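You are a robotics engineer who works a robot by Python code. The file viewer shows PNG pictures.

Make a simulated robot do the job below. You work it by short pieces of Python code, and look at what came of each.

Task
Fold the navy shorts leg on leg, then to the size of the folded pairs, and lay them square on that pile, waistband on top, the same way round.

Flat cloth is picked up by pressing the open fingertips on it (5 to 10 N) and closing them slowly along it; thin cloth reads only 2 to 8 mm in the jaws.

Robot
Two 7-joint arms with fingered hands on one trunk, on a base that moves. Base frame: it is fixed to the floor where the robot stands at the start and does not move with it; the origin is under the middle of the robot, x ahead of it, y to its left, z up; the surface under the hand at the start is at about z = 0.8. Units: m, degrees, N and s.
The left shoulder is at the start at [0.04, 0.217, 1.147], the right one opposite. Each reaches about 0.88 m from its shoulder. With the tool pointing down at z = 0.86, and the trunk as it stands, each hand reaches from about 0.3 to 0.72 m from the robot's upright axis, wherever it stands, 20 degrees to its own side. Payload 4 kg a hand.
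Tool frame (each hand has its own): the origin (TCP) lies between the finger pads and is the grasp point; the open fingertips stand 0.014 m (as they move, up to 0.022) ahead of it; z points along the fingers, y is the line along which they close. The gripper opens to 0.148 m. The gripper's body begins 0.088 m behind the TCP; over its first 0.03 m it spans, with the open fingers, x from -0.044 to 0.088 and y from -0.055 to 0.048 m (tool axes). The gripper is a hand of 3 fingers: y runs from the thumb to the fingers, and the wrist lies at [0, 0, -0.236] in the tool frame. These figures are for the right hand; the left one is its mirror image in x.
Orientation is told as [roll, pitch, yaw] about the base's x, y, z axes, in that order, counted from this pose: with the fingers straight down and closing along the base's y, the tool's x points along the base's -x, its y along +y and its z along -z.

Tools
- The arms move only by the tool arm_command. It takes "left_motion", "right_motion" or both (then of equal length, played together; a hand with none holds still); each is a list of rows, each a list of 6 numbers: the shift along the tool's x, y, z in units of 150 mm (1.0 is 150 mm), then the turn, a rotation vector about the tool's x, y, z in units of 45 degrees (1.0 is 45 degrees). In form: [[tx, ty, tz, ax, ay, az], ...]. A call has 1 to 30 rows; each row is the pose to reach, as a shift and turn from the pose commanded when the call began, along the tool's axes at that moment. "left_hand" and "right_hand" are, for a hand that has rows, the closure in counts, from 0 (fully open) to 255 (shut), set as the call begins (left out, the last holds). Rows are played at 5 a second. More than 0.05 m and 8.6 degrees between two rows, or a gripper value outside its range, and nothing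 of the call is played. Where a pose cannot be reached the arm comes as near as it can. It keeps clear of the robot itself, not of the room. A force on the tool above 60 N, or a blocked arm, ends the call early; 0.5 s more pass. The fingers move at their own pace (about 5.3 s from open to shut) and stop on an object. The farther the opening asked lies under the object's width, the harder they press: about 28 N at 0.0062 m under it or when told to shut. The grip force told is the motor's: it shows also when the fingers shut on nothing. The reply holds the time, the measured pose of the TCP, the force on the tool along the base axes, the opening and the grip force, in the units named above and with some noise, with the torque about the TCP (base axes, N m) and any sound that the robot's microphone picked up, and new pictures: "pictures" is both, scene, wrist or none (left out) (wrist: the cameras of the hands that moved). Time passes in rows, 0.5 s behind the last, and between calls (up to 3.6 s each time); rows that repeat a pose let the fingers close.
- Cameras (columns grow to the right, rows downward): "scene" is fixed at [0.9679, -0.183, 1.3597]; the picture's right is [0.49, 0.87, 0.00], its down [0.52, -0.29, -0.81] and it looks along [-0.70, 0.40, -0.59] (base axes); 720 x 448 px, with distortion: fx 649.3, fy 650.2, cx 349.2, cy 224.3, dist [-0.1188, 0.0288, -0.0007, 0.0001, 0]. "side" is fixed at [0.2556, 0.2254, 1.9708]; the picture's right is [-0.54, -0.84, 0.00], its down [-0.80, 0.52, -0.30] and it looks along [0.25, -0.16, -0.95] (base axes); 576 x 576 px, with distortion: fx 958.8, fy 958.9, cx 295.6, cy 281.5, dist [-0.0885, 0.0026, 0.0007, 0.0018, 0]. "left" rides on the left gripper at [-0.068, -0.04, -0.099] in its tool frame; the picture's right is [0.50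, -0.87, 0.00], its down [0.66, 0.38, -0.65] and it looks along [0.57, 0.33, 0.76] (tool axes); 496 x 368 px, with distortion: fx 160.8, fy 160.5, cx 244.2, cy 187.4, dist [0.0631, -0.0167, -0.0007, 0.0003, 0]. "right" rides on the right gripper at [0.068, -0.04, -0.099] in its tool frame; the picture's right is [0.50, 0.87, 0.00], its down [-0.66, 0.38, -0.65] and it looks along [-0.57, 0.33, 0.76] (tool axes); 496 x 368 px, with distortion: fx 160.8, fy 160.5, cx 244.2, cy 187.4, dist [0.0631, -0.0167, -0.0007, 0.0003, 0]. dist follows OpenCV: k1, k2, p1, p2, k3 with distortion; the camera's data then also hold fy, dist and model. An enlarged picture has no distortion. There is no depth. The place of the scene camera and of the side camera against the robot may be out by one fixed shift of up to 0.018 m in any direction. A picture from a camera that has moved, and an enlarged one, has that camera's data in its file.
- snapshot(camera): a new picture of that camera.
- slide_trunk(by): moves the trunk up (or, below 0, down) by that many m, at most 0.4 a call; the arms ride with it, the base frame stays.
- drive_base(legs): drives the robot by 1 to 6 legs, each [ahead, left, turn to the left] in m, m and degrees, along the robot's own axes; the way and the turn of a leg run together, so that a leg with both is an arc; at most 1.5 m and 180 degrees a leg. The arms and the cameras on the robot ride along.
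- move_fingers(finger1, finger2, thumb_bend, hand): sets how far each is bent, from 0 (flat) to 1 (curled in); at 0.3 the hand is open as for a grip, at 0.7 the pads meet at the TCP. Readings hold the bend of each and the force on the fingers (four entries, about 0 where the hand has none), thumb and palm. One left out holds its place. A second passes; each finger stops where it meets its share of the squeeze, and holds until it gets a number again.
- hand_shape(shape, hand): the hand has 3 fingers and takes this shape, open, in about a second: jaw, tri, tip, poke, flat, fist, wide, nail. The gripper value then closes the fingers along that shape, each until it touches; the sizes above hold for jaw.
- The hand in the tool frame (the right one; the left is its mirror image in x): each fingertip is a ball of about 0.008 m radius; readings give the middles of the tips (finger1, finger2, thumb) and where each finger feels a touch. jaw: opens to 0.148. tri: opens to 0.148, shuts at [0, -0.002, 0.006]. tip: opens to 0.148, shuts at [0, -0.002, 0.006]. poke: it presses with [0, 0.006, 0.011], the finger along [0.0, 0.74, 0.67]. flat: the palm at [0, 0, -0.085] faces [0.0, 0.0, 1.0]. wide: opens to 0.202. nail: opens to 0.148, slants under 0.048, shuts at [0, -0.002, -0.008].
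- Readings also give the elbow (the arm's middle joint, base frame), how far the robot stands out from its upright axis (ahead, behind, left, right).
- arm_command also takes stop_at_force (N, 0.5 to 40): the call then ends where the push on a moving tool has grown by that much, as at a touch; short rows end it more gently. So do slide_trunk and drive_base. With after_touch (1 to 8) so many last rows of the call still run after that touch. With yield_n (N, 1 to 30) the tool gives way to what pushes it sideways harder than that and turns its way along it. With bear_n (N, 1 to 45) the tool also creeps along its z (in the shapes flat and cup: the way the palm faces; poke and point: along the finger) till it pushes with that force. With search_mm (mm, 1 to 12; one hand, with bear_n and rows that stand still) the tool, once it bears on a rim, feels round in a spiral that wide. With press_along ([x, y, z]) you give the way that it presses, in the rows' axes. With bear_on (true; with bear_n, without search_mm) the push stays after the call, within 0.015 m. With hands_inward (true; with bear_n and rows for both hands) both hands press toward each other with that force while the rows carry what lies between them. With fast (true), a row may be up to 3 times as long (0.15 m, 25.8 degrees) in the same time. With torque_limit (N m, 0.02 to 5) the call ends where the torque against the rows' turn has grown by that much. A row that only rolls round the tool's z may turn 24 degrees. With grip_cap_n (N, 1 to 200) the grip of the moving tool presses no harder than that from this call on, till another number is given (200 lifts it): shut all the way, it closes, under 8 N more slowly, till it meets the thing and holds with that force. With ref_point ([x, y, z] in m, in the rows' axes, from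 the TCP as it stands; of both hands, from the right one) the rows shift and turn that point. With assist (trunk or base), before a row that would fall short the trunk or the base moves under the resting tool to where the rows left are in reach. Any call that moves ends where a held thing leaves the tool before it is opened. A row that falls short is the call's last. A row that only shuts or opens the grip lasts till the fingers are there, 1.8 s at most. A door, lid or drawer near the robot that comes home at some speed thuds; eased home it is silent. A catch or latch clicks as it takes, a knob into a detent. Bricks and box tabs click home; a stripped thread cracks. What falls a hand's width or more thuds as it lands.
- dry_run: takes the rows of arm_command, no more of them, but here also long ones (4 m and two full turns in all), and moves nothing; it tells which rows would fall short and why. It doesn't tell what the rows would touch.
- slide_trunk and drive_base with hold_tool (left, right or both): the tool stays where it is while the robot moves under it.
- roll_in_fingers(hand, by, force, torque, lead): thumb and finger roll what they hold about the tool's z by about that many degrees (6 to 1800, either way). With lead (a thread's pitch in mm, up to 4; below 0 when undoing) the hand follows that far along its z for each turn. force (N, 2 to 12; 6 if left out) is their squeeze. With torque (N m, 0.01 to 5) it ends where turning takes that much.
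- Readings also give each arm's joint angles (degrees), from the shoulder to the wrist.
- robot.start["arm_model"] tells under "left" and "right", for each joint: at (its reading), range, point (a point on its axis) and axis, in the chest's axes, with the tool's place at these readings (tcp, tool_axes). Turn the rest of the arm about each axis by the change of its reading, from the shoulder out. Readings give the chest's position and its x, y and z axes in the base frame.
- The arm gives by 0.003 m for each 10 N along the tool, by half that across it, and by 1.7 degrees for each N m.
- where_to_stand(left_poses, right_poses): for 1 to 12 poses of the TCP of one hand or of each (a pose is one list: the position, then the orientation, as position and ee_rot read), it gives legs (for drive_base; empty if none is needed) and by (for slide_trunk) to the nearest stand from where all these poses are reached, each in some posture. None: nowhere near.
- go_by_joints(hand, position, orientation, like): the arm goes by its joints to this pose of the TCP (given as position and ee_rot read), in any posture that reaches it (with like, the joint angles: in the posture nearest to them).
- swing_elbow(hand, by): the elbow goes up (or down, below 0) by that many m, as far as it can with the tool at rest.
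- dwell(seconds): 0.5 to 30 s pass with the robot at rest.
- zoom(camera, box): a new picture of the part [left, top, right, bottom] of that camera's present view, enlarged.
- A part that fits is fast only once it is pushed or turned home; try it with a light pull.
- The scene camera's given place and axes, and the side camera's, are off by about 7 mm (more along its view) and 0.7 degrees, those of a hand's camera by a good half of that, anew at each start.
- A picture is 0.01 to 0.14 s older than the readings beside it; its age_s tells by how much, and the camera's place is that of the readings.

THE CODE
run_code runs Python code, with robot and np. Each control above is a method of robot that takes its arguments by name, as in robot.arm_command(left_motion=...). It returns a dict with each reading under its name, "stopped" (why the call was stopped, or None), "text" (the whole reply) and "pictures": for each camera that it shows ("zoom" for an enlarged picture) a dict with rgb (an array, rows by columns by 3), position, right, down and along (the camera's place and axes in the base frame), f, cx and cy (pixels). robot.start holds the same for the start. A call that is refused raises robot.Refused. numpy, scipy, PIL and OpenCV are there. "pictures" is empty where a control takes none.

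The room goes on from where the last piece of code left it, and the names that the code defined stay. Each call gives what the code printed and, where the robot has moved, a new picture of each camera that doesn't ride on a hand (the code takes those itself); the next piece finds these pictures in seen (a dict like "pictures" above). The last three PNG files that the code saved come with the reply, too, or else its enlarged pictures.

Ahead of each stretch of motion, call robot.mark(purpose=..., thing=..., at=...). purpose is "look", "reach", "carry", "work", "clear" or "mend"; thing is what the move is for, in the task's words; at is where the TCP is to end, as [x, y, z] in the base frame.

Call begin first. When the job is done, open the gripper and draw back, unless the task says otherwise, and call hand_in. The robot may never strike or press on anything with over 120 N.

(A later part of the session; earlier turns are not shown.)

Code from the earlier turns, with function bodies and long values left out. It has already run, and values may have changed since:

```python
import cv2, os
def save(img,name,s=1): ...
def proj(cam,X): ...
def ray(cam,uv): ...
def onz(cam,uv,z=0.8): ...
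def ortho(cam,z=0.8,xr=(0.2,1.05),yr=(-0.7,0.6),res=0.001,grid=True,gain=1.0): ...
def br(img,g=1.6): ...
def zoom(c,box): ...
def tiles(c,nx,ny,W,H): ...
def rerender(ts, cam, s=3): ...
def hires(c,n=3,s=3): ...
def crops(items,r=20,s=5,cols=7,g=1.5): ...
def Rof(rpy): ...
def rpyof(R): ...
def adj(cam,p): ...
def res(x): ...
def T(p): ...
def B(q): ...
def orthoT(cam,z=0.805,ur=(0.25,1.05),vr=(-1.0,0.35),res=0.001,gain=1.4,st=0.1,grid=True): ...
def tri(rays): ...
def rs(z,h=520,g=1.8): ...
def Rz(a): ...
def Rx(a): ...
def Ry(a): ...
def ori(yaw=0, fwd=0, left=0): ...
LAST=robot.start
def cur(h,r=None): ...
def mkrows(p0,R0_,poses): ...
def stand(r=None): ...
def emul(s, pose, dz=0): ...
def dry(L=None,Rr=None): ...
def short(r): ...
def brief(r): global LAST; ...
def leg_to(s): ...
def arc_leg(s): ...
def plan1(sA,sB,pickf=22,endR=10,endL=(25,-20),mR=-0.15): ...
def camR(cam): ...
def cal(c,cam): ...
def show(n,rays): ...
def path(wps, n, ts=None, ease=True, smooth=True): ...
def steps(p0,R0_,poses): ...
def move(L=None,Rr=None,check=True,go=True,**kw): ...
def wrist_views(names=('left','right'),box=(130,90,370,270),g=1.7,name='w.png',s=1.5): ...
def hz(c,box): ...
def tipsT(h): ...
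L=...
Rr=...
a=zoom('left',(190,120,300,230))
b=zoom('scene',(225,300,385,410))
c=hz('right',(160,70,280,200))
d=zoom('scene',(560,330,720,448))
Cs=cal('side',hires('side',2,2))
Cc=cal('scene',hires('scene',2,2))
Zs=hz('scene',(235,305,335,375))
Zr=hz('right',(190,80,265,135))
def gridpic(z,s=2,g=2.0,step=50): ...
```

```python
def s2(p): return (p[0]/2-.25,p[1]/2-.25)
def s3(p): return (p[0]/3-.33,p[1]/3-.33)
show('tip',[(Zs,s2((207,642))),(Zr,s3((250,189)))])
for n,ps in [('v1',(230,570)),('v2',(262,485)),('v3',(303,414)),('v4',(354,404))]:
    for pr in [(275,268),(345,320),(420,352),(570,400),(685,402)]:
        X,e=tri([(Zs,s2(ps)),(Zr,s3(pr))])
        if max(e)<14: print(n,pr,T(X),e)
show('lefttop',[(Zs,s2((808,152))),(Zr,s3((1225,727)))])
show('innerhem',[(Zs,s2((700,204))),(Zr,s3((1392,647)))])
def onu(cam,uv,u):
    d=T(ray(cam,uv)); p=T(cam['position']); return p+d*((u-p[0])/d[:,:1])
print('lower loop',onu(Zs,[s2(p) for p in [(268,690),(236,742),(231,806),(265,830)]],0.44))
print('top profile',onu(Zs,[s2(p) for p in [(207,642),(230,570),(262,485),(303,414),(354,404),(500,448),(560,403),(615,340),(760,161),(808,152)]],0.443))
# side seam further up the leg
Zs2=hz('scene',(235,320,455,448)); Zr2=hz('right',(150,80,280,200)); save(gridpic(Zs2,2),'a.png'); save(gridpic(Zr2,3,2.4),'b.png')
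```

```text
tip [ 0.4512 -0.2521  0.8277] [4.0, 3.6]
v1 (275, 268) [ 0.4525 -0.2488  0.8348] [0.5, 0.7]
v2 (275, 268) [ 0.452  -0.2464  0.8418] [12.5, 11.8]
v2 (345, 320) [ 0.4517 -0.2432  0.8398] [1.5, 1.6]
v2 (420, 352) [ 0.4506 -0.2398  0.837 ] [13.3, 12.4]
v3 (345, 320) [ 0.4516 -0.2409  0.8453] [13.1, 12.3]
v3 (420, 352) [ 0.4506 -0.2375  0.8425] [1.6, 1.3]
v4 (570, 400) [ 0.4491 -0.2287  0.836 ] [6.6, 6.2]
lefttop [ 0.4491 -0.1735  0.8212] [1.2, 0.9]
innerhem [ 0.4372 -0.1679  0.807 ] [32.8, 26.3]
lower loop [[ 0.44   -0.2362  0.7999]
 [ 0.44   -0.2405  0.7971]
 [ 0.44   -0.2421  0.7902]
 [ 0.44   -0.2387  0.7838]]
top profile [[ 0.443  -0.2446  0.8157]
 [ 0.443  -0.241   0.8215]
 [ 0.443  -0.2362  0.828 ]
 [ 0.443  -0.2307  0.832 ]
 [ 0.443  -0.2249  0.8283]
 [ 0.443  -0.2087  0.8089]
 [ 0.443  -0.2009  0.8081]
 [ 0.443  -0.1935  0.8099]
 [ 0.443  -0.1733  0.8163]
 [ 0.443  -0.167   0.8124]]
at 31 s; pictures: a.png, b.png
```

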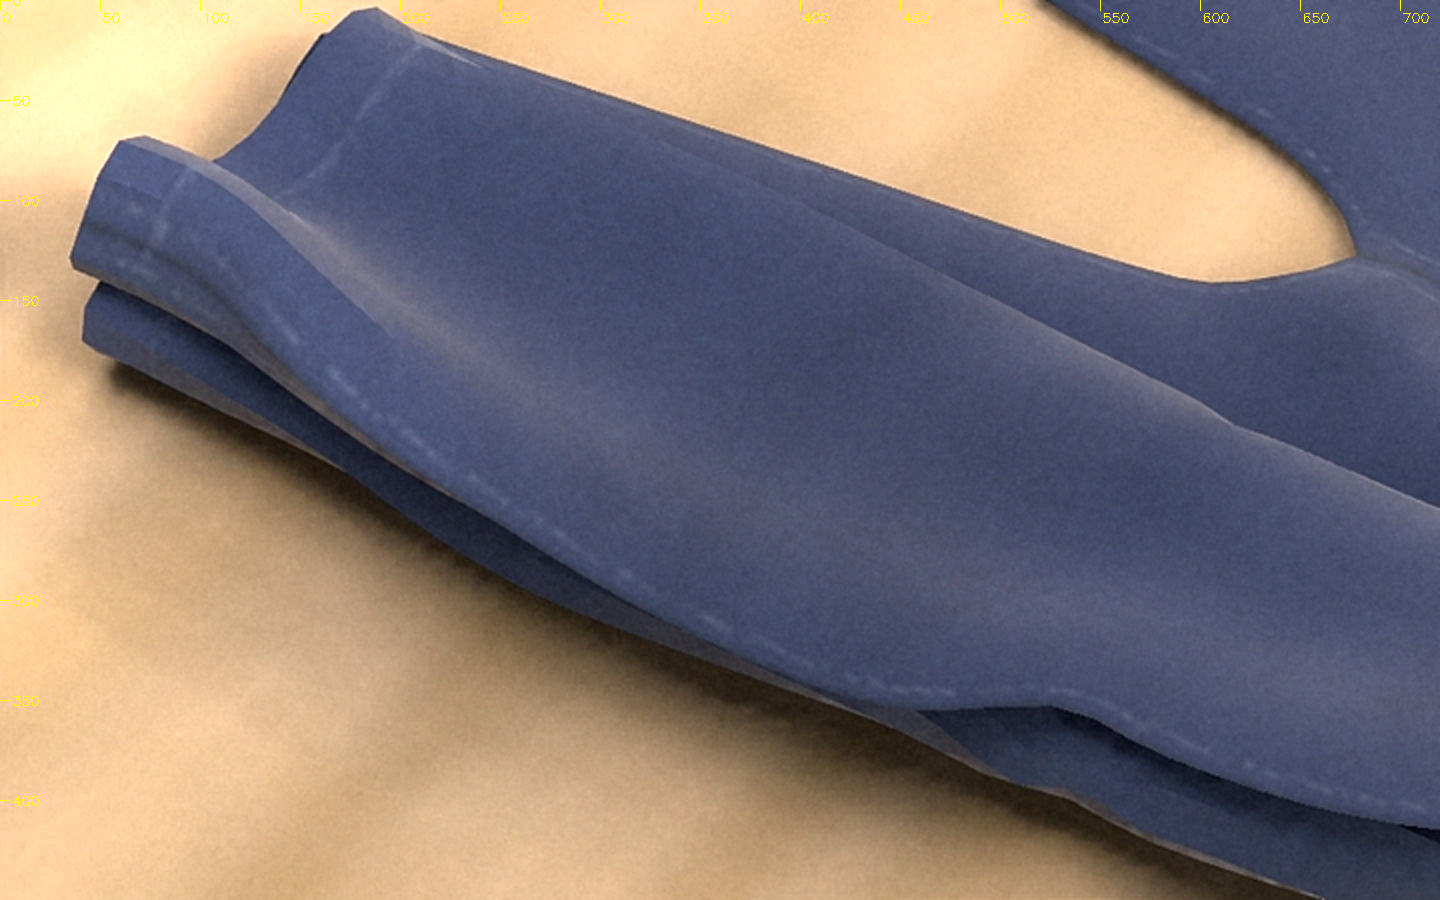

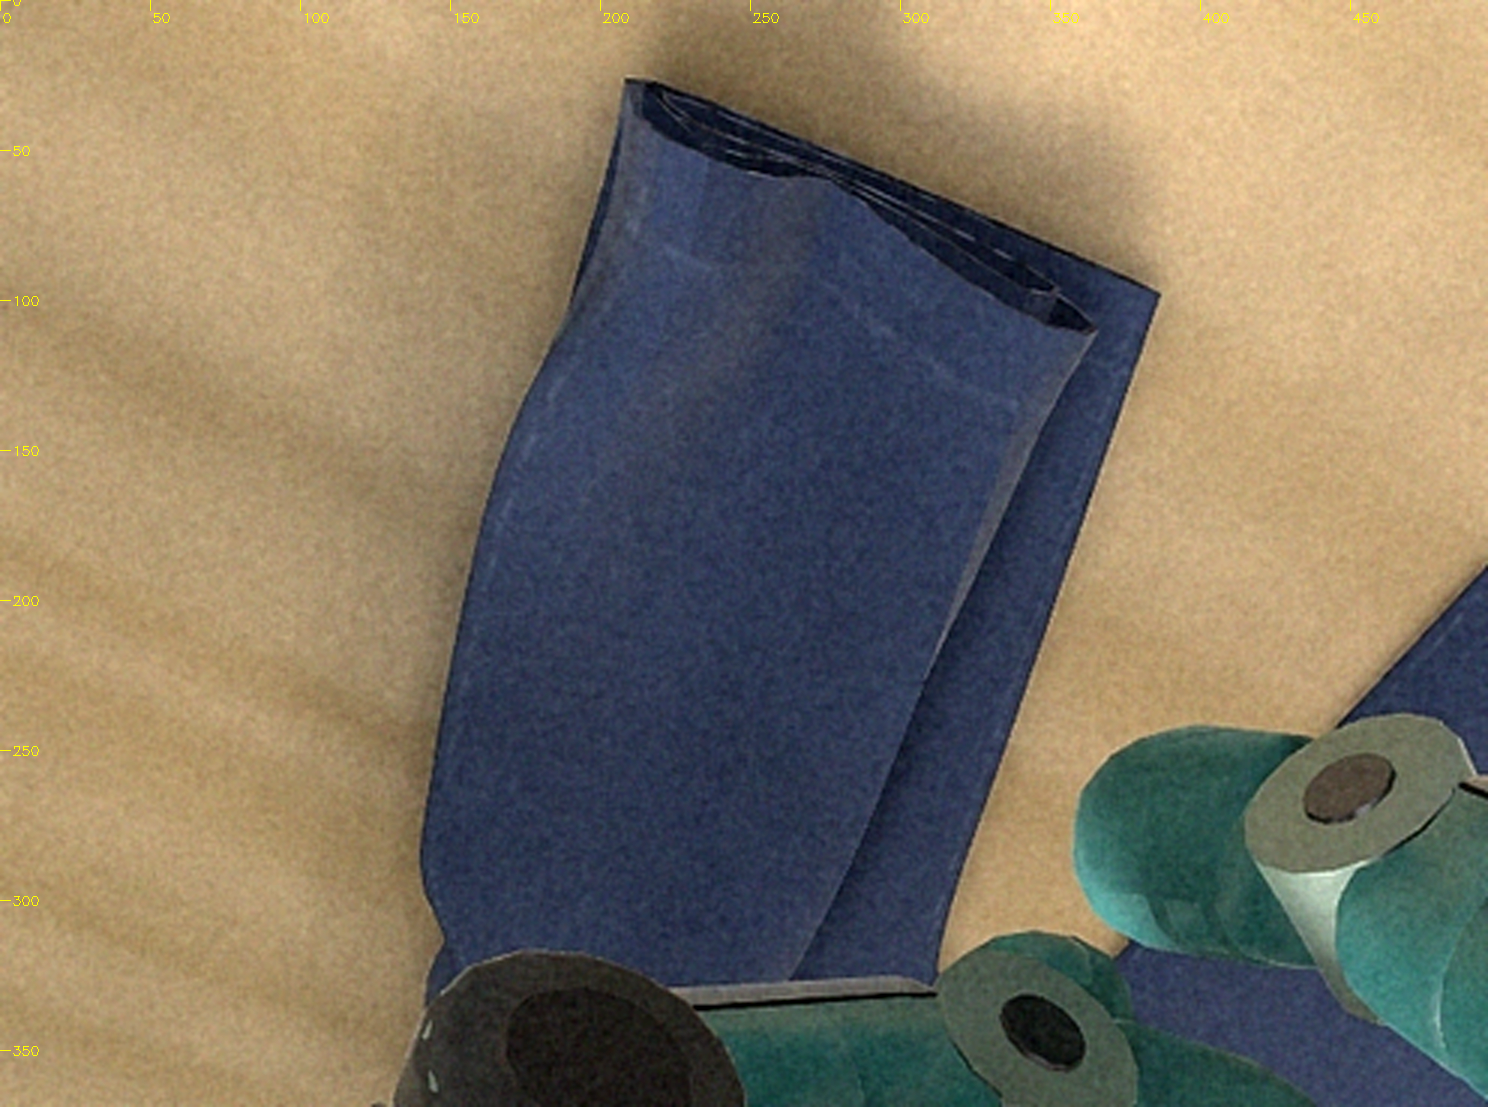

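```python
robot.mark(purpose='mend',thing='navy shorts',at=[float(x) for x in B([0.472,-0.212,0.822])])
p0,R0c=cur('right')
Rr=path([(p0,R0c),((0.462,-0.198,0.925),ori(0,0,-4))],2,ease=False)
r=move(None,Rr,right_hand=245); print(r['right_fingertips'],r['right_shape'],r['left_fingertips'])
```

```text
R step (np.float64(0.0318), np.float64(2.0))
t 32.9 stopped: None stand [  0.071  -0.154 -35.2  ] chest z 1.1465
  left p [ 0.8622 -0.1491  0.9205] dir [ 0.58 -0.32 -0.75] F [-0.9 -0.7 -0.7] w 0.0037 gf 0.0 bend [0.64, 0.64, 0.79] ff [0.0, 0.0, 0.0, 0.1, 0.0, 0.0] elbow [0.56 0.15 1.13]
  right p [ 0.4623 -0.1983  0.9258] dir [ 0.   -0.07 -1.  ] F [ 0.3 -0.1  0.2] w 0.0061 gf 0.1 bend [0.68, 0.68, 0.68] ff [0.1, 0.0, 0.0, 0.1, 0.0, 0.1] elbow [ 0.34 -0.44  1.17]
  * right joints allow a turn about the tool's z of [70.0, -300.0]
[[0.0097, 0.0046, 0.0062], [-0.0107, 0.0054, 0.0059], [-0.0003, -0.0101, 0.0051]] jaw [[-0.0121, 0.0133, 0.0085], [0.0117, 0.0135, 0.0078], [0.0003, 0.0051, -0.0031]]
at 33 s; pictures: scene, side
```

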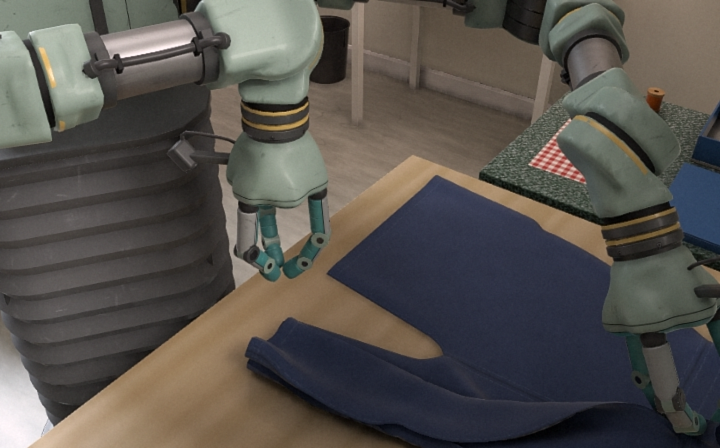

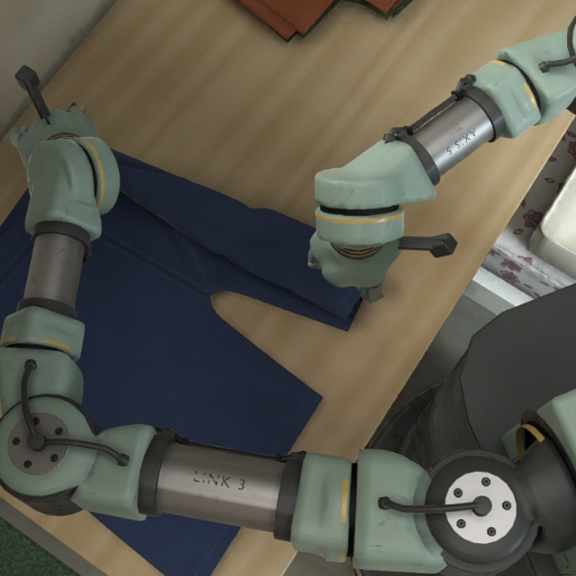

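```python
r=brief(robot.move_fingers(thumb_bend=0.79,hand='left')); print(r['left_fingertips'])
r=brief(robot.move_fingers(finger1=0.68,finger2=0.68,thumb_bend=0.42,hand='right')); print(r['right_fingertips'])
oR=ori(0,0,-6.5); p0,R0c=cur('right')
Rr=path([(p0,R0c),((0.472,-0.210,0.87),oR),((0.472,-0.211,0.843),oR)],5)
r=move(None,Rr); print(tipsT('right'))
a=zoom('right',(150,90,350,240)); b=zoom('scene',(205,280,365,400)); c=zoom('left',(190,120,300,230))
save(np.hstack([rs(a,560),rs(b,560)]),'a.png'); save(rs(c,400),'b.png')
```

```text
t 34.5 stopped: None stand [  0.071  -0.154 -35.2  ] chest z 1.1465
  left p [ 0.863  -0.1494  0.9196] dir [ 0.58 -0.32 -0.75] F [-0.9 -0.7 -0.5] w 0.0031 gf 0.1 bend [0.64, 0.64, 0.76] ff [0.1, 0.0, 0.1, 0.0, 0.0, 0.0] elbow [0.56 0.15 1.13]
  right p [ 0.4624 -0.1983  0.9257] dir [ 0.   -0.07 -1.  ] F [ 0.1 -0.2  0.2] w 0.0061 gf 0.2 bend [0.68, 0.68, 0.68] ff [0.1, 0.0, 0.0, 0.0, 0.0, 0.0] elbow [ 0.34 -0.44  1.17]
[[-0.0124, 0.012, 0.0076], [0.0129, 0.0103, 0.0087], [0.0004, 0.003, -0.0023]]
t 35.7 stopped: None stand [  0.071  -0.154 -35.2  ] chest z 1.1465
  left p [ 0.863  -0.1495  0.9195] dir [ 0.58 -0.32 -0.75] F [-1.  -0.5 -0.2] w 0.0031 gf 0.1 bend [0.64, 0.64, 0.76] ff [0.1, 0.0, 0.0, 0.1, 0.1, 0.0] elbow [0.56 0.15 1.13]
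  right p [ 0.4624 -0.1983  0.9257] dir [ 0.   -0.07 -1.  ] F [ 0.2 -0.1  0.1] w 0.0508 gf 0.0 bend [0.68, 0.68, 0.44] ff [0.0, 0.0, 0.0, 0.0, 0.1, 0.1] elbow [ 0.34 -0.44  1.17]
[[0.0095, 0.0055, 0.0052], [-0.0098, 0.007, 0.0059], [-0.0003, -0.0587, 0.0058]]
R step (np.float64(0.0214), np.float64(1.0))
t 37.2 stopped: None stand [  0.071  -0.154 -35.2  ] chest z 1.1465
  left p [ 0.8631 -0.1495  0.9195] dir [ 0.58 -0.32 -0.75] F [-0.6 -0.5 -0.6] w 0.0031 gf 0.0 bend [0.64, 0.64, 0.76] ff [0.0, 0.1, 0.0, 0.0, 0.1, 0.1] elbow [0.56 0.15 1.13]
  right p [ 0.4718 -0.2113  0.8422] dir [-0.   -0.11 -0.99] F [ 0.5 -0.6 -0.1] w 0.0513 gf 0.1 bend [0.68, 0.68, 0.43] ff [0.1, 0.0, 0.0, 0.0, 0.1, 0.0] elbow [ 0.34 -0.43  1.12]
  * right joints allow a turn about the tool's z of [70.0, -300.0]
[[0.4623, -0.2064, 0.8365], [0.4816, -0.2051, 0.8355], [0.4717, -0.2703, 0.843]]
at 37 s; pictures: scene, side, a.png, b.png
```

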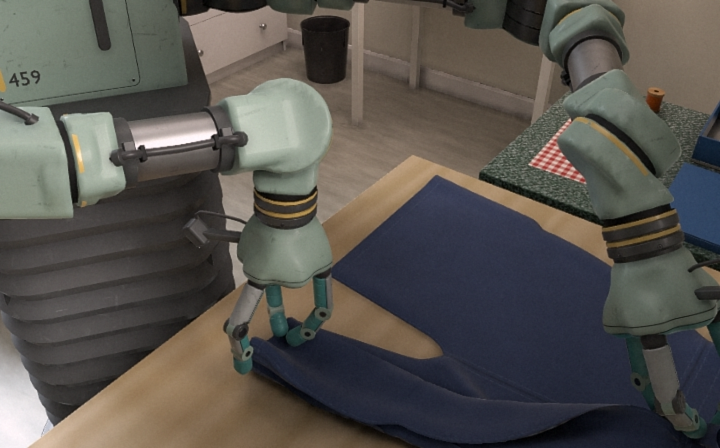

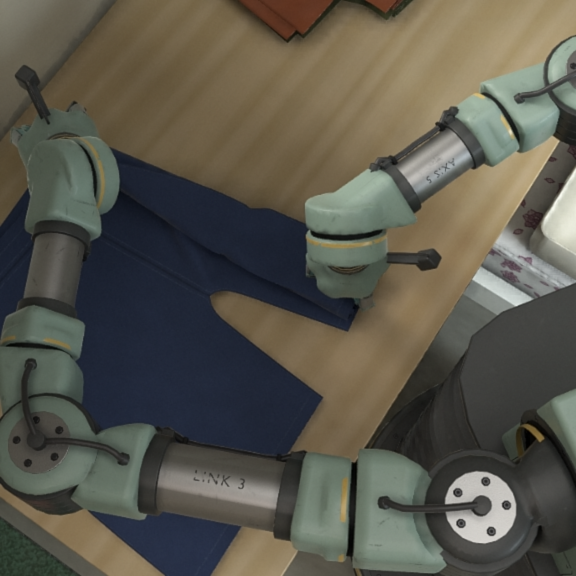

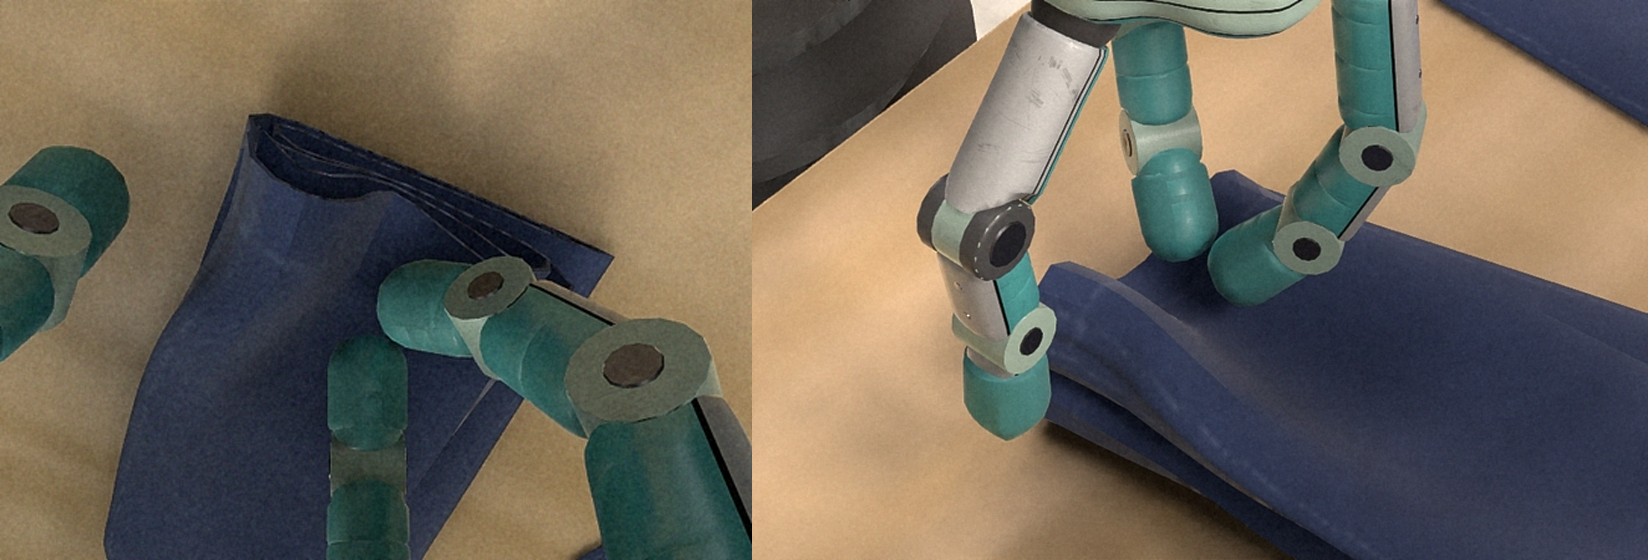

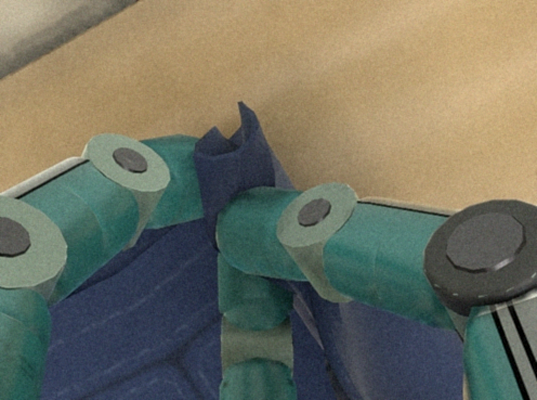

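```python
r=brief(robot.arm_command(right_motion=[[0.]*6]*9,bear_n=3)); print(tipsT('right'))
a=zoom('right',(150,90,350,240)); b=zoom('scene',(215,300,345,400))
save(np.hstack([rs(a,600),rs(b,600)]),'a.png')
```

```text
t 39.5 stopped: None stand [  0.071  -0.154 -35.2  ] chest z 1.1465
  left p [ 0.863  -0.1495  0.9195] dir [ 0.58 -0.32 -0.75] F [-0.8 -0.5 -0.4] w 0.0031 gf 0.0 bend [0.64, 0.64, 0.76] ff [0.0, 0.0, 0.0, 0.0, 0.0, 0.1] elbow [0.56 0.15 1.13]
  right p [ 0.4718 -0.2125  0.8334] dir [-0.   -0.11 -0.99] F [ 0.4 -0.2  0.2] w 0.0513 gf 0.2 bend [0.68, 0.68, 0.43] ff [0.1, 0.0, 0.0, 0.0, 0.0, 0.1] elbow [ 0.34 -0.43  1.11]
  * right joints allow a turn about the tool's z of [70.0, -300.0]
[[0.4623, -0.2075, 0.8277], [0.4816, -0.2062, 0.8267], [0.4719, -0.2714, 0.8342]]
at 39 s; pictures: scene, side, a.png
```

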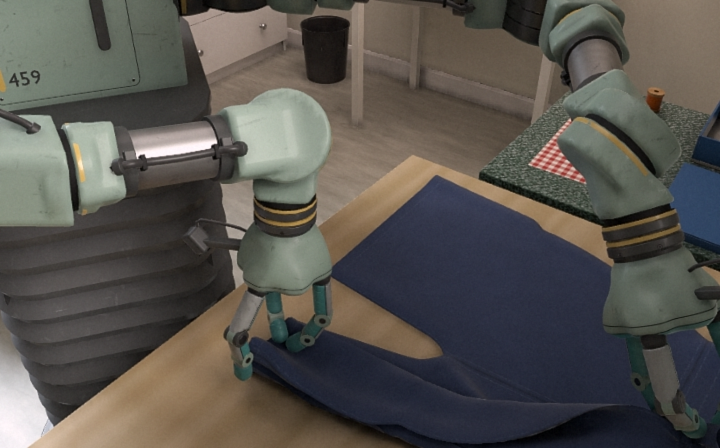

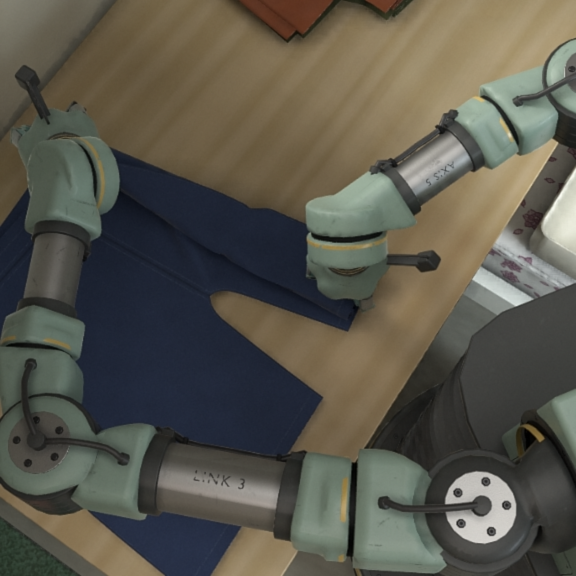

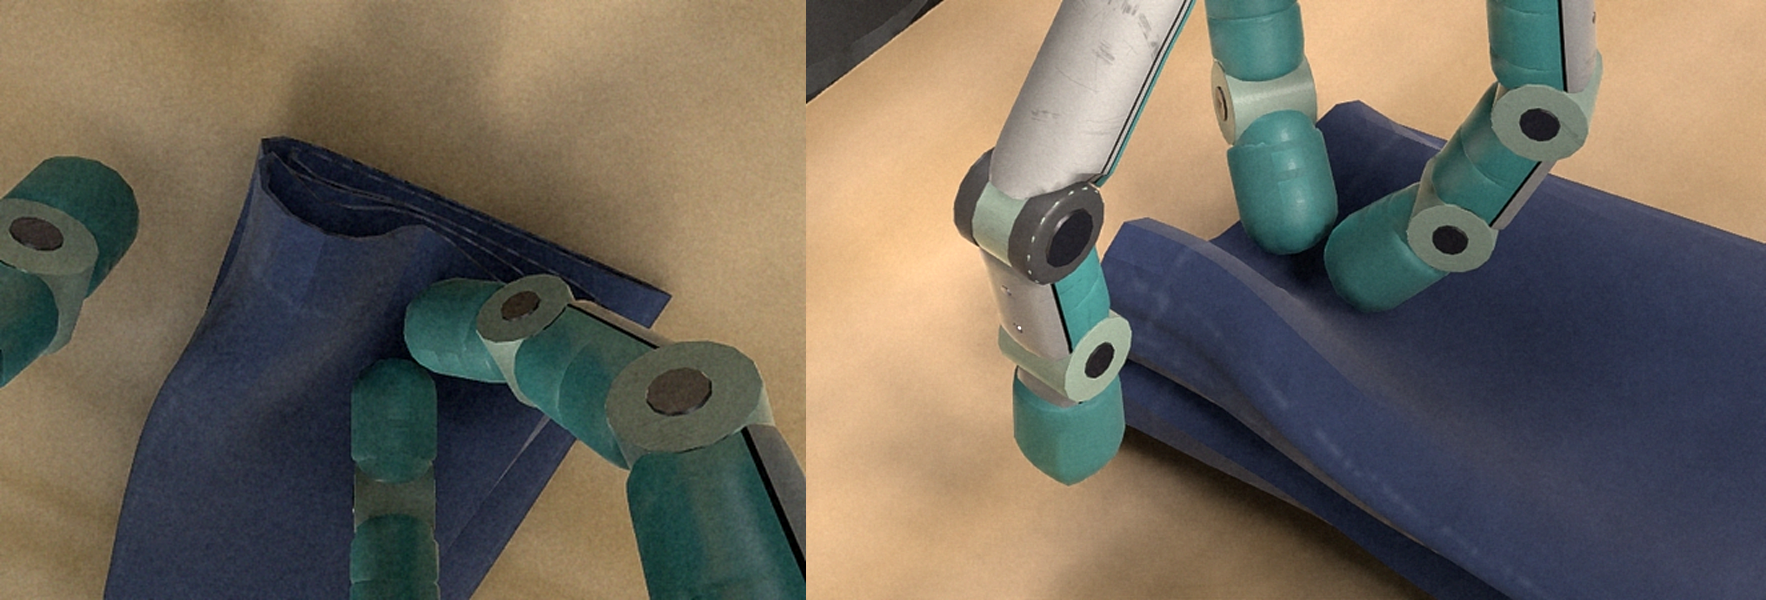

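```python
p0,R0c=cur('right')
Rr=path([(p0,R0c),((0.472,-0.212,0.8228),ori(0,0,-8.5))],3)
r=move(None,Rr,check=False); print(tipsT('right'))
a=zoom('right',(150,90,350,240)); b=zoom('scene',(215,300,345,400))
save(np.hstack([rs(a,600),rs(b,600)]),'a.png')
```

```text
R step (np.float64(0.0044), np.float64(0.9))
t 41.4 stopped: None stand [  0.071  -0.154 -35.2  ] chest z 1.1465
  left p [ 0.863  -0.1495  0.9195] dir [ 0.58 -0.32 -0.75] F [-1.  -0.5 -0.4] w 0.0031 gf 0.1 bend [0.64, 0.64, 0.76] ff [0.0, 0.0, 0.0, 0.0, 0.0, 0.1] elbow [0.56 0.15 1.13]
  right p [ 0.4718 -0.2125  0.8226] dir [ 0.   -0.15 -0.99] F [0.6 0.2 2.1] w 0.0512 gf 0.1 bend [0.68, 0.68, 0.43] ff [0.0, 0.0, 0.0, 0.0, 0.1, 0.0] elbow [ 0.34 -0.42  1.11]
  * right joints allow a turn about the tool's z of [60.0, -300.0]
[[0.4624, -0.2075, 0.8161], [0.4816, -0.2065, 0.8157], [0.4723, -0.2714, 0.8257]]
at 41 s; pictures: scene, side, a.png
```

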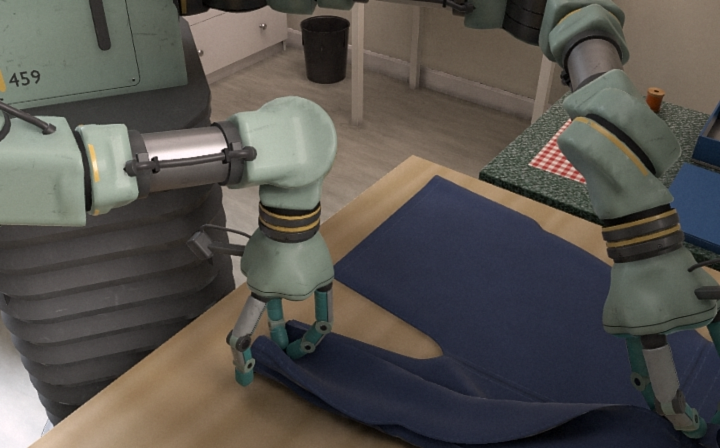

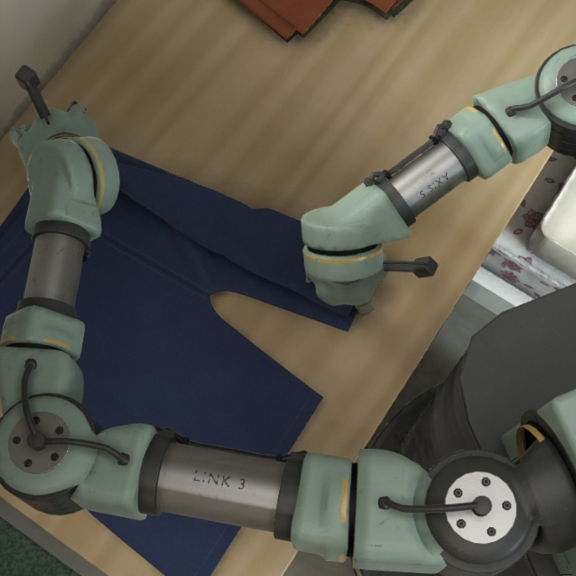

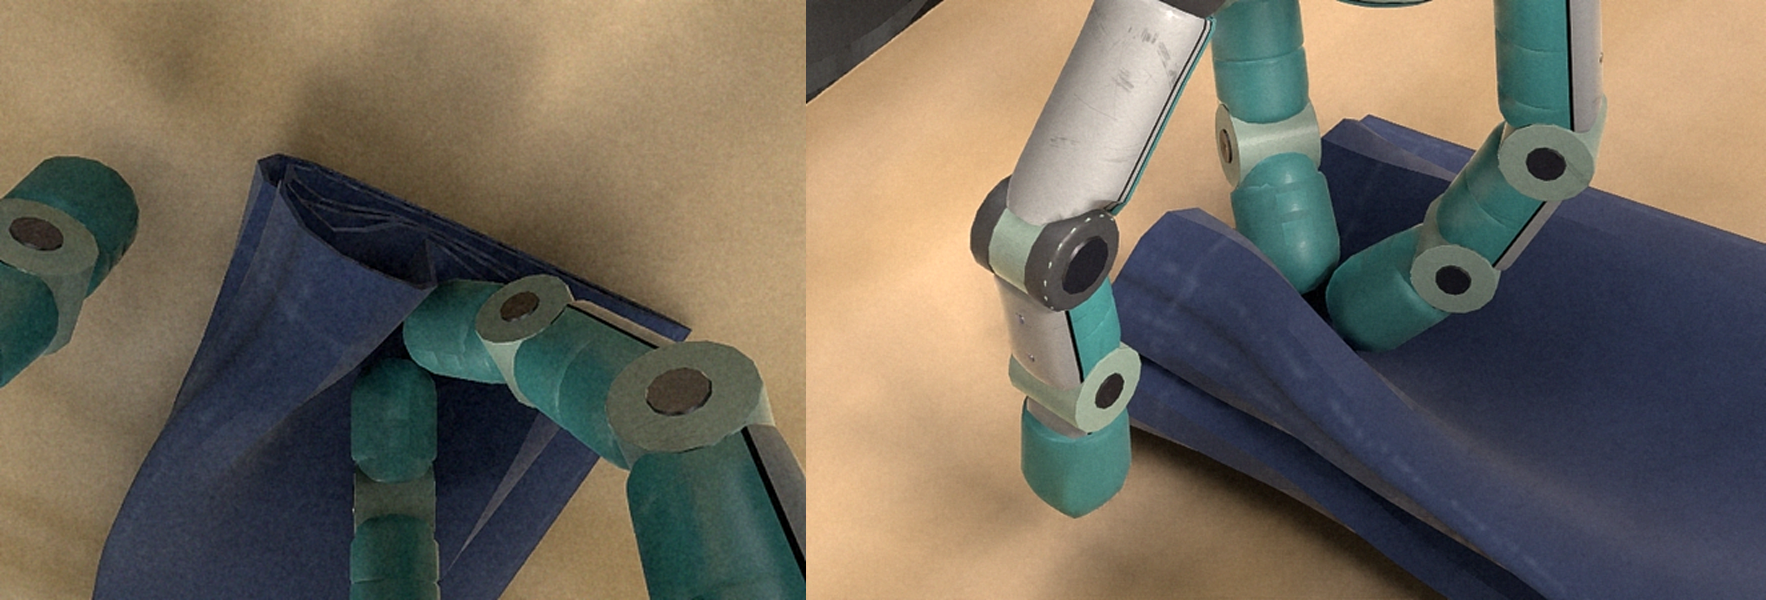

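```python
r=brief(robot.move_fingers(thumb_bend=0.63,hand='right')); print(tipsT('right'))
a=zoom('right',(170,105,330,225)); b=zoom('scene',(230,300,340,385))
save(np.hstack([rs(a,600,2.2),rs(b,600)]),'a.png')
```

```text
t 42.4 stopped: None stand [  0.071  -0.154 -35.2  ] chest z 1.1465
  left p [ 0.8629 -0.1496  0.9195] dir [ 0.58 -0.32 -0.75] F [-0.9 -0.4 -0.7] w 0.0031 gf 0.1 bend [0.64, 0.64, 0.76] ff [0.1, 0.0, 0.0, 0.1, 0.1, 0.0] elbow [0.56 0.15 1.13]
  right p [ 0.472  -0.2121  0.8229] dir [ 0.   -0.15 -0.99] F [ 0.8 -0.6  2.1] w 0.0148 gf 0.2 bend [0.68, 0.68, 0.63] ff [0.0, 0.1, 0.0, 0.0, 0.1, 0.0] elbow [ 0.34 -0.42  1.11]
[[0.4619, -0.207, 0.8161], [0.4809, -0.2073, 0.8158], [0.4722, -0.2347, 0.8206]]
at 42 s; pictures: scene, side, a.png
```

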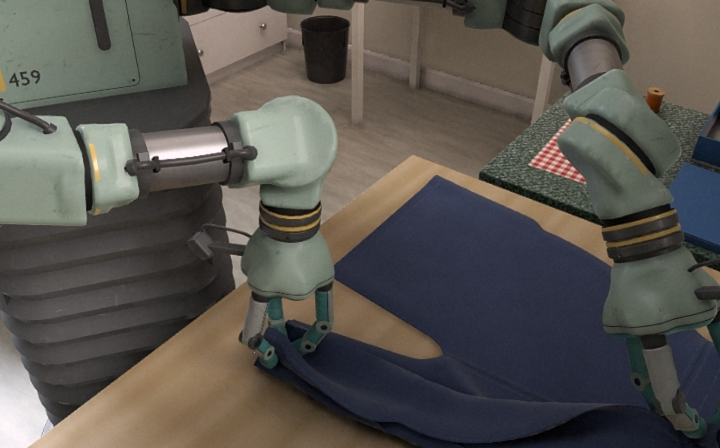

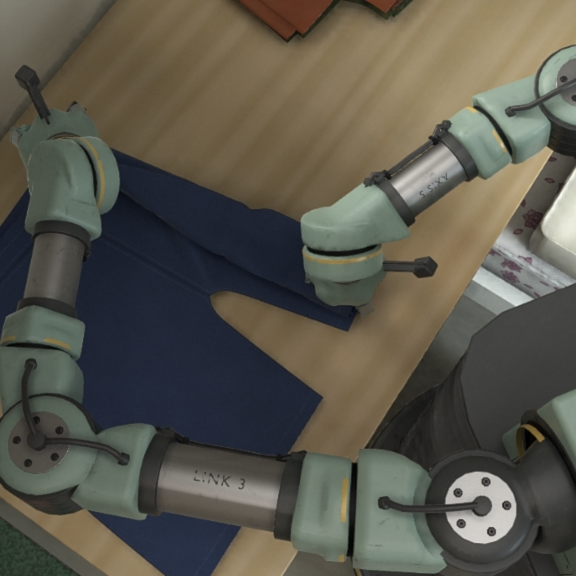

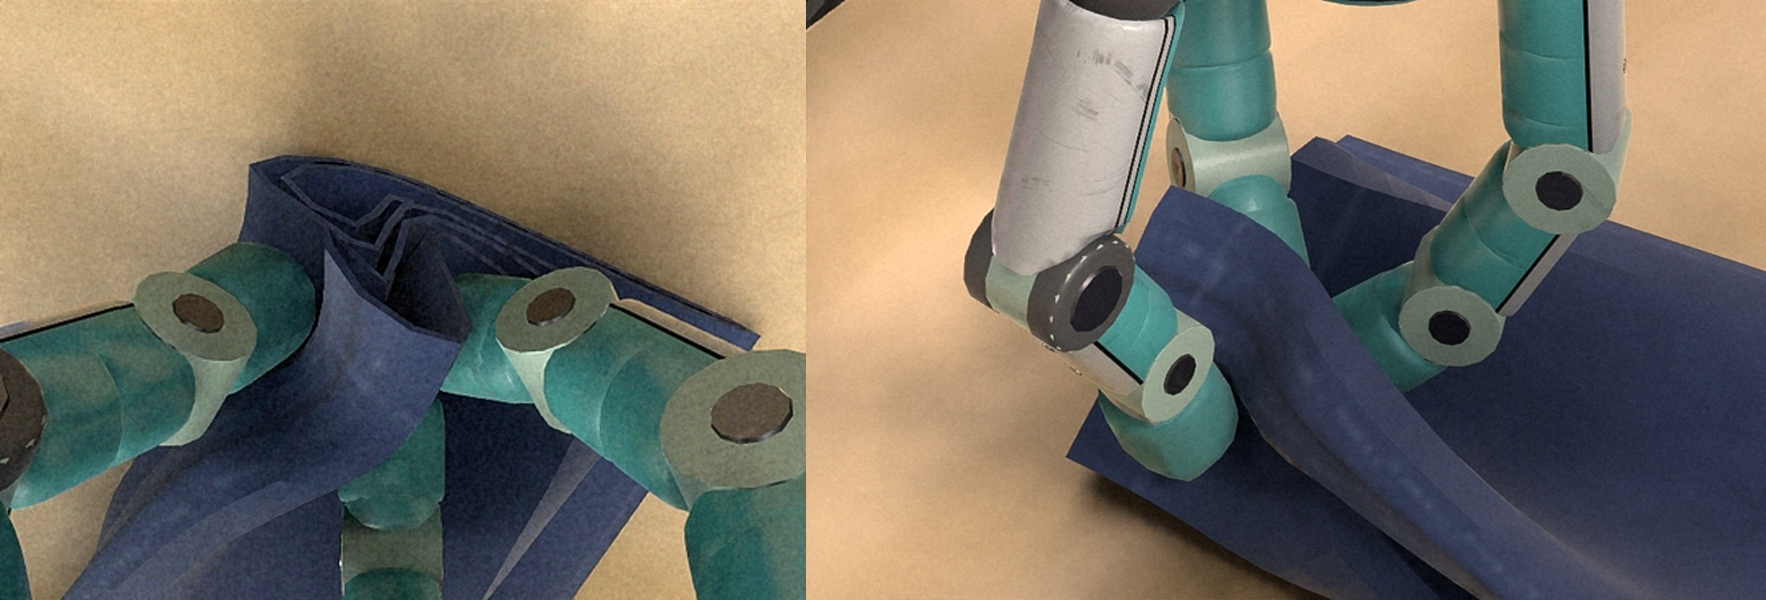

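```python
p0,R0c=cur('right')
Rr=path([(p0,R0c),(p0+[0,-0.003,0.012],ori(0,0,-4))],3)
r=move(None,Rr,check=False); print(tipsT('right'))
a=zoom('right',(170,105,330,225)); b=zoom('scene',(230,290,340,375))
save(np.hstack([rs(a,600,2.2),rs(b,600)]),'a.png')
```

```text
R step (np.float64(0.0052), np.float64(2.0))
t 43.5 stopped: None stand [  0.071  -0.154 -35.2  ] chest z 1.1465
  left p [ 0.863  -0.1493  0.9195] dir [ 0.58 -0.32 -0.75] F [-1.2 -0.2 -0.4] w 0.0031 gf 0.0 bend [0.64, 0.64, 0.76] ff [0.0, 0.1, 0.1, 0.0, 0.0, 0.1] elbow [0.56 0.15 1.13]
  right p [ 0.4719 -0.215   0.8344] dir [ 0.   -0.07 -1.  ] F [ 0.9 -0.  -1.1] w 0.0143 gf 0.1 bend [0.68, 0.68, 0.63] ff [0.1, 0.0, 0.0, 0.0, 0.1, 0.1] elbow [ 0.33 -0.44  1.11]
  * right joints allow a turn about the tool's z of [70.0, -300.0]
[[0.4618, -0.2093, 0.8281], [0.4819, -0.2093, 0.8272], [0.4721, -0.2373, 0.8302]]
at 44 s; pictures: scene, side, a.png
```

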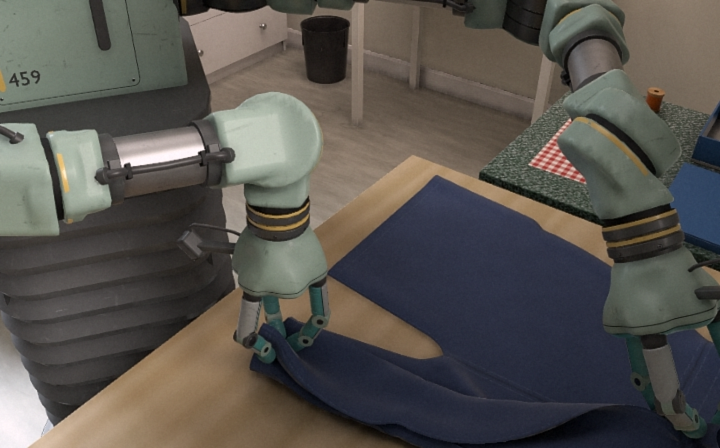

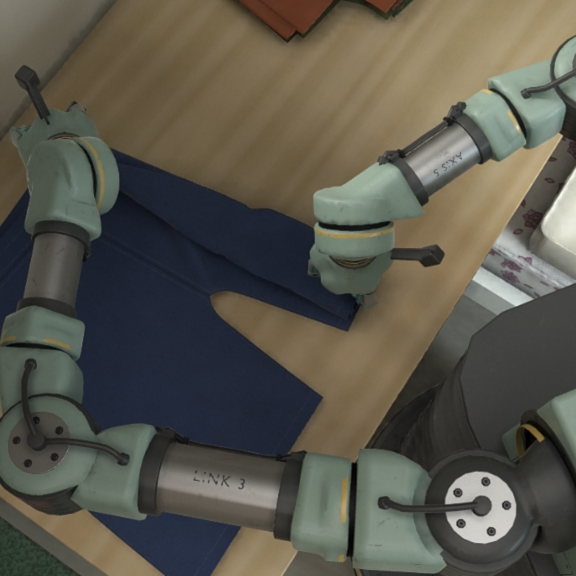

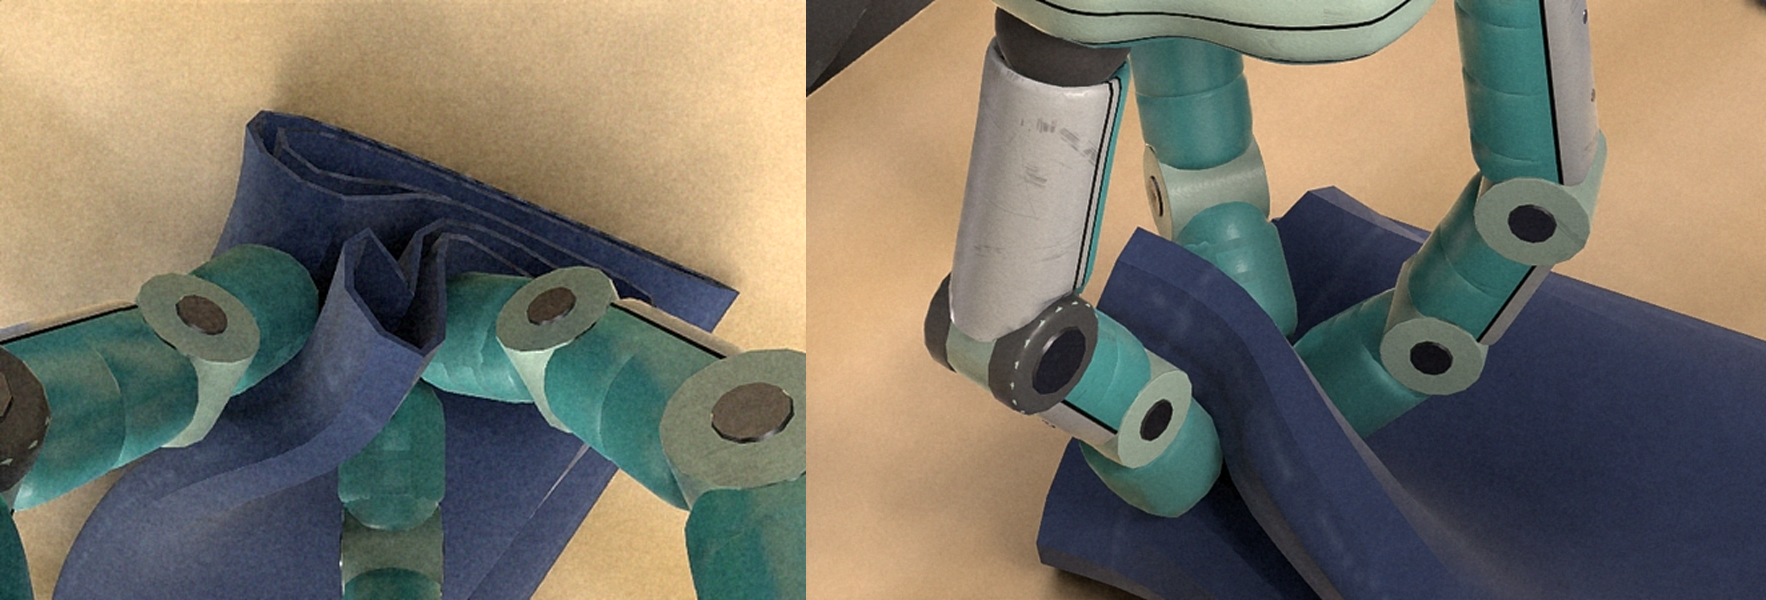

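```python
r=brief(robot.arm_command(right_motion=[[0.]*6]*4,right_hand=255)); print(r['right_fingertips'],r['left_fingertips'])
a=zoom('right',(170,105,330,225)); b=zoom('scene',(230,290,340,375))
save(np.hstack([rs(a,600,2.2),rs(b,600)]),'a.png')
```

```text
t 45.3 stopped: None stand [  0.071  -0.154 -35.2  ] chest z 1.1465
  left p [ 0.8631 -0.1495  0.9195] dir [ 0.58 -0.32 -0.75] F [-1.  -0.5 -0.3] w 0.0031 gf 0.0 bend [0.64, 0.64, 0.76] ff [0.0, 0.1, 0.1, 0.1, 0.0, 0.0] elbow [0.56 0.15 1.13]
  right p [ 0.472  -0.215   0.8345] dir [ 0.   -0.07 -1.  ] F [ 0.8  0.1 -1. ] w 0.0 gf 28.1 bend [0.7, 0.7, 0.69] ff [0.0, 0.0, 0.1, 0.0, 0.1, 0.0] elbow [ 0.33 -0.44  1.11]
  * right joints allow a turn about the tool's z of [70.0, -300.0]
[[0.0032, 0.0034, 0.0073], [-0.005, 0.0022, 0.008], [0.0005, -0.0118, 0.0068]] [[-0.0124, 0.012, 0.0076], [0.0129, 0.0103, 0.0087], [0.0004, 0.003, -0.0023]]
at 45 s; pictures: scene, side, a.png
```

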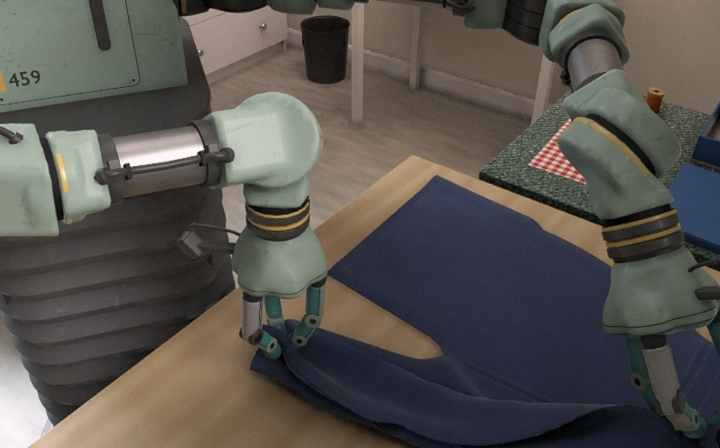

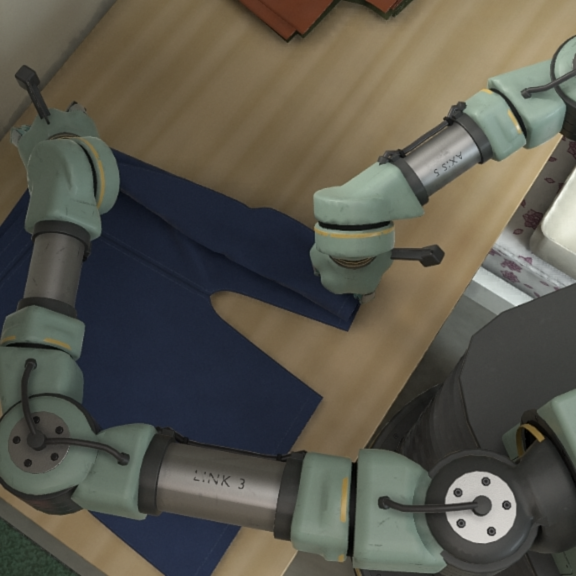

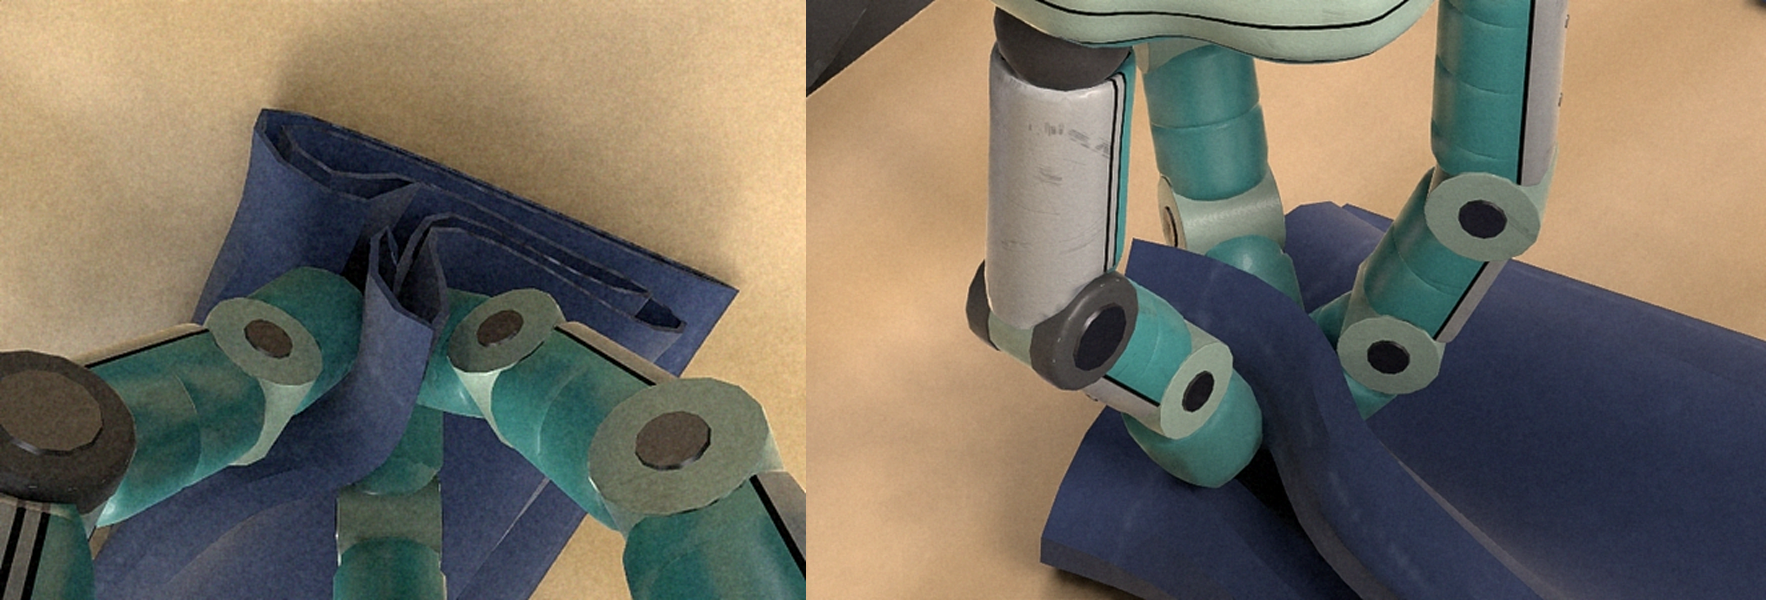

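```python
robot.mark(purpose='work',thing='navy shorts, leg on leg',at=[float(x) for x in B([0.44,0.17,0.83])])
pL,RL=cur('left'); pR,RR=cur('right')
L=path([(pL,RL),((0.864,-0.128,0.936),ori(0,40,-26))],14)
Rr=path([(pR,RR),((0.462,-0.205,0.90),ori(0,0,-2)),((0.446,-0.155,1.03),ori(0,0,0))],14)
r=move(L,Rr); print(r['right_fingertips'],r['left_fingertips'])
wrist_views(box=(100,60,400,290),s=1.5)
```

```text
L step (np.float64(0.0025), np.float64(0.6))
R step (np.float64(0.0188), np.float64(0.5))
t 48.6 stopped: None stand [  0.071  -0.154 -35.2  ] chest z 1.1465
  left p [ 0.8641 -0.1279  0.9361] dir [ 0.62 -0.4  -0.68] F [-1.6 -0.5 -0.1] w 0.0031 gf 0.0 bend [0.64, 0.64, 0.76] ff [0.0, 0.0, 0.0, 0.0, 0.0, 0.0] elbow [0.54 0.19 1.13]
  right p [ 0.4462 -0.155   1.0297] dir [-0.  0. -1.] F [ 0.4 -0.3 -0.9] w 0.0 gf 27.7 bend [0.7, 0.7, 0.69] ff [0.0, 0.1, 0.0, 0.0, 0.0, 0.0] elbow [ 0.33 -0.41  1.24]
  * left joints allow a turn about the tool's z of [170.0, -250.0]
  * right joints allow a turn about the tool's z of [60.0, -300.0]
[[0.0032, 0.0034, 0.0073], [-0.005, 0.0022, 0.008], [0.0005, -0.0118, 0.0068]] [[-0.0124, 0.012, 0.0076], [0.0129, 0.0103, 0.0087], [0.0004, 0.003, -0.0023]]
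at 49 s; pictures: scene, side, w.png
```

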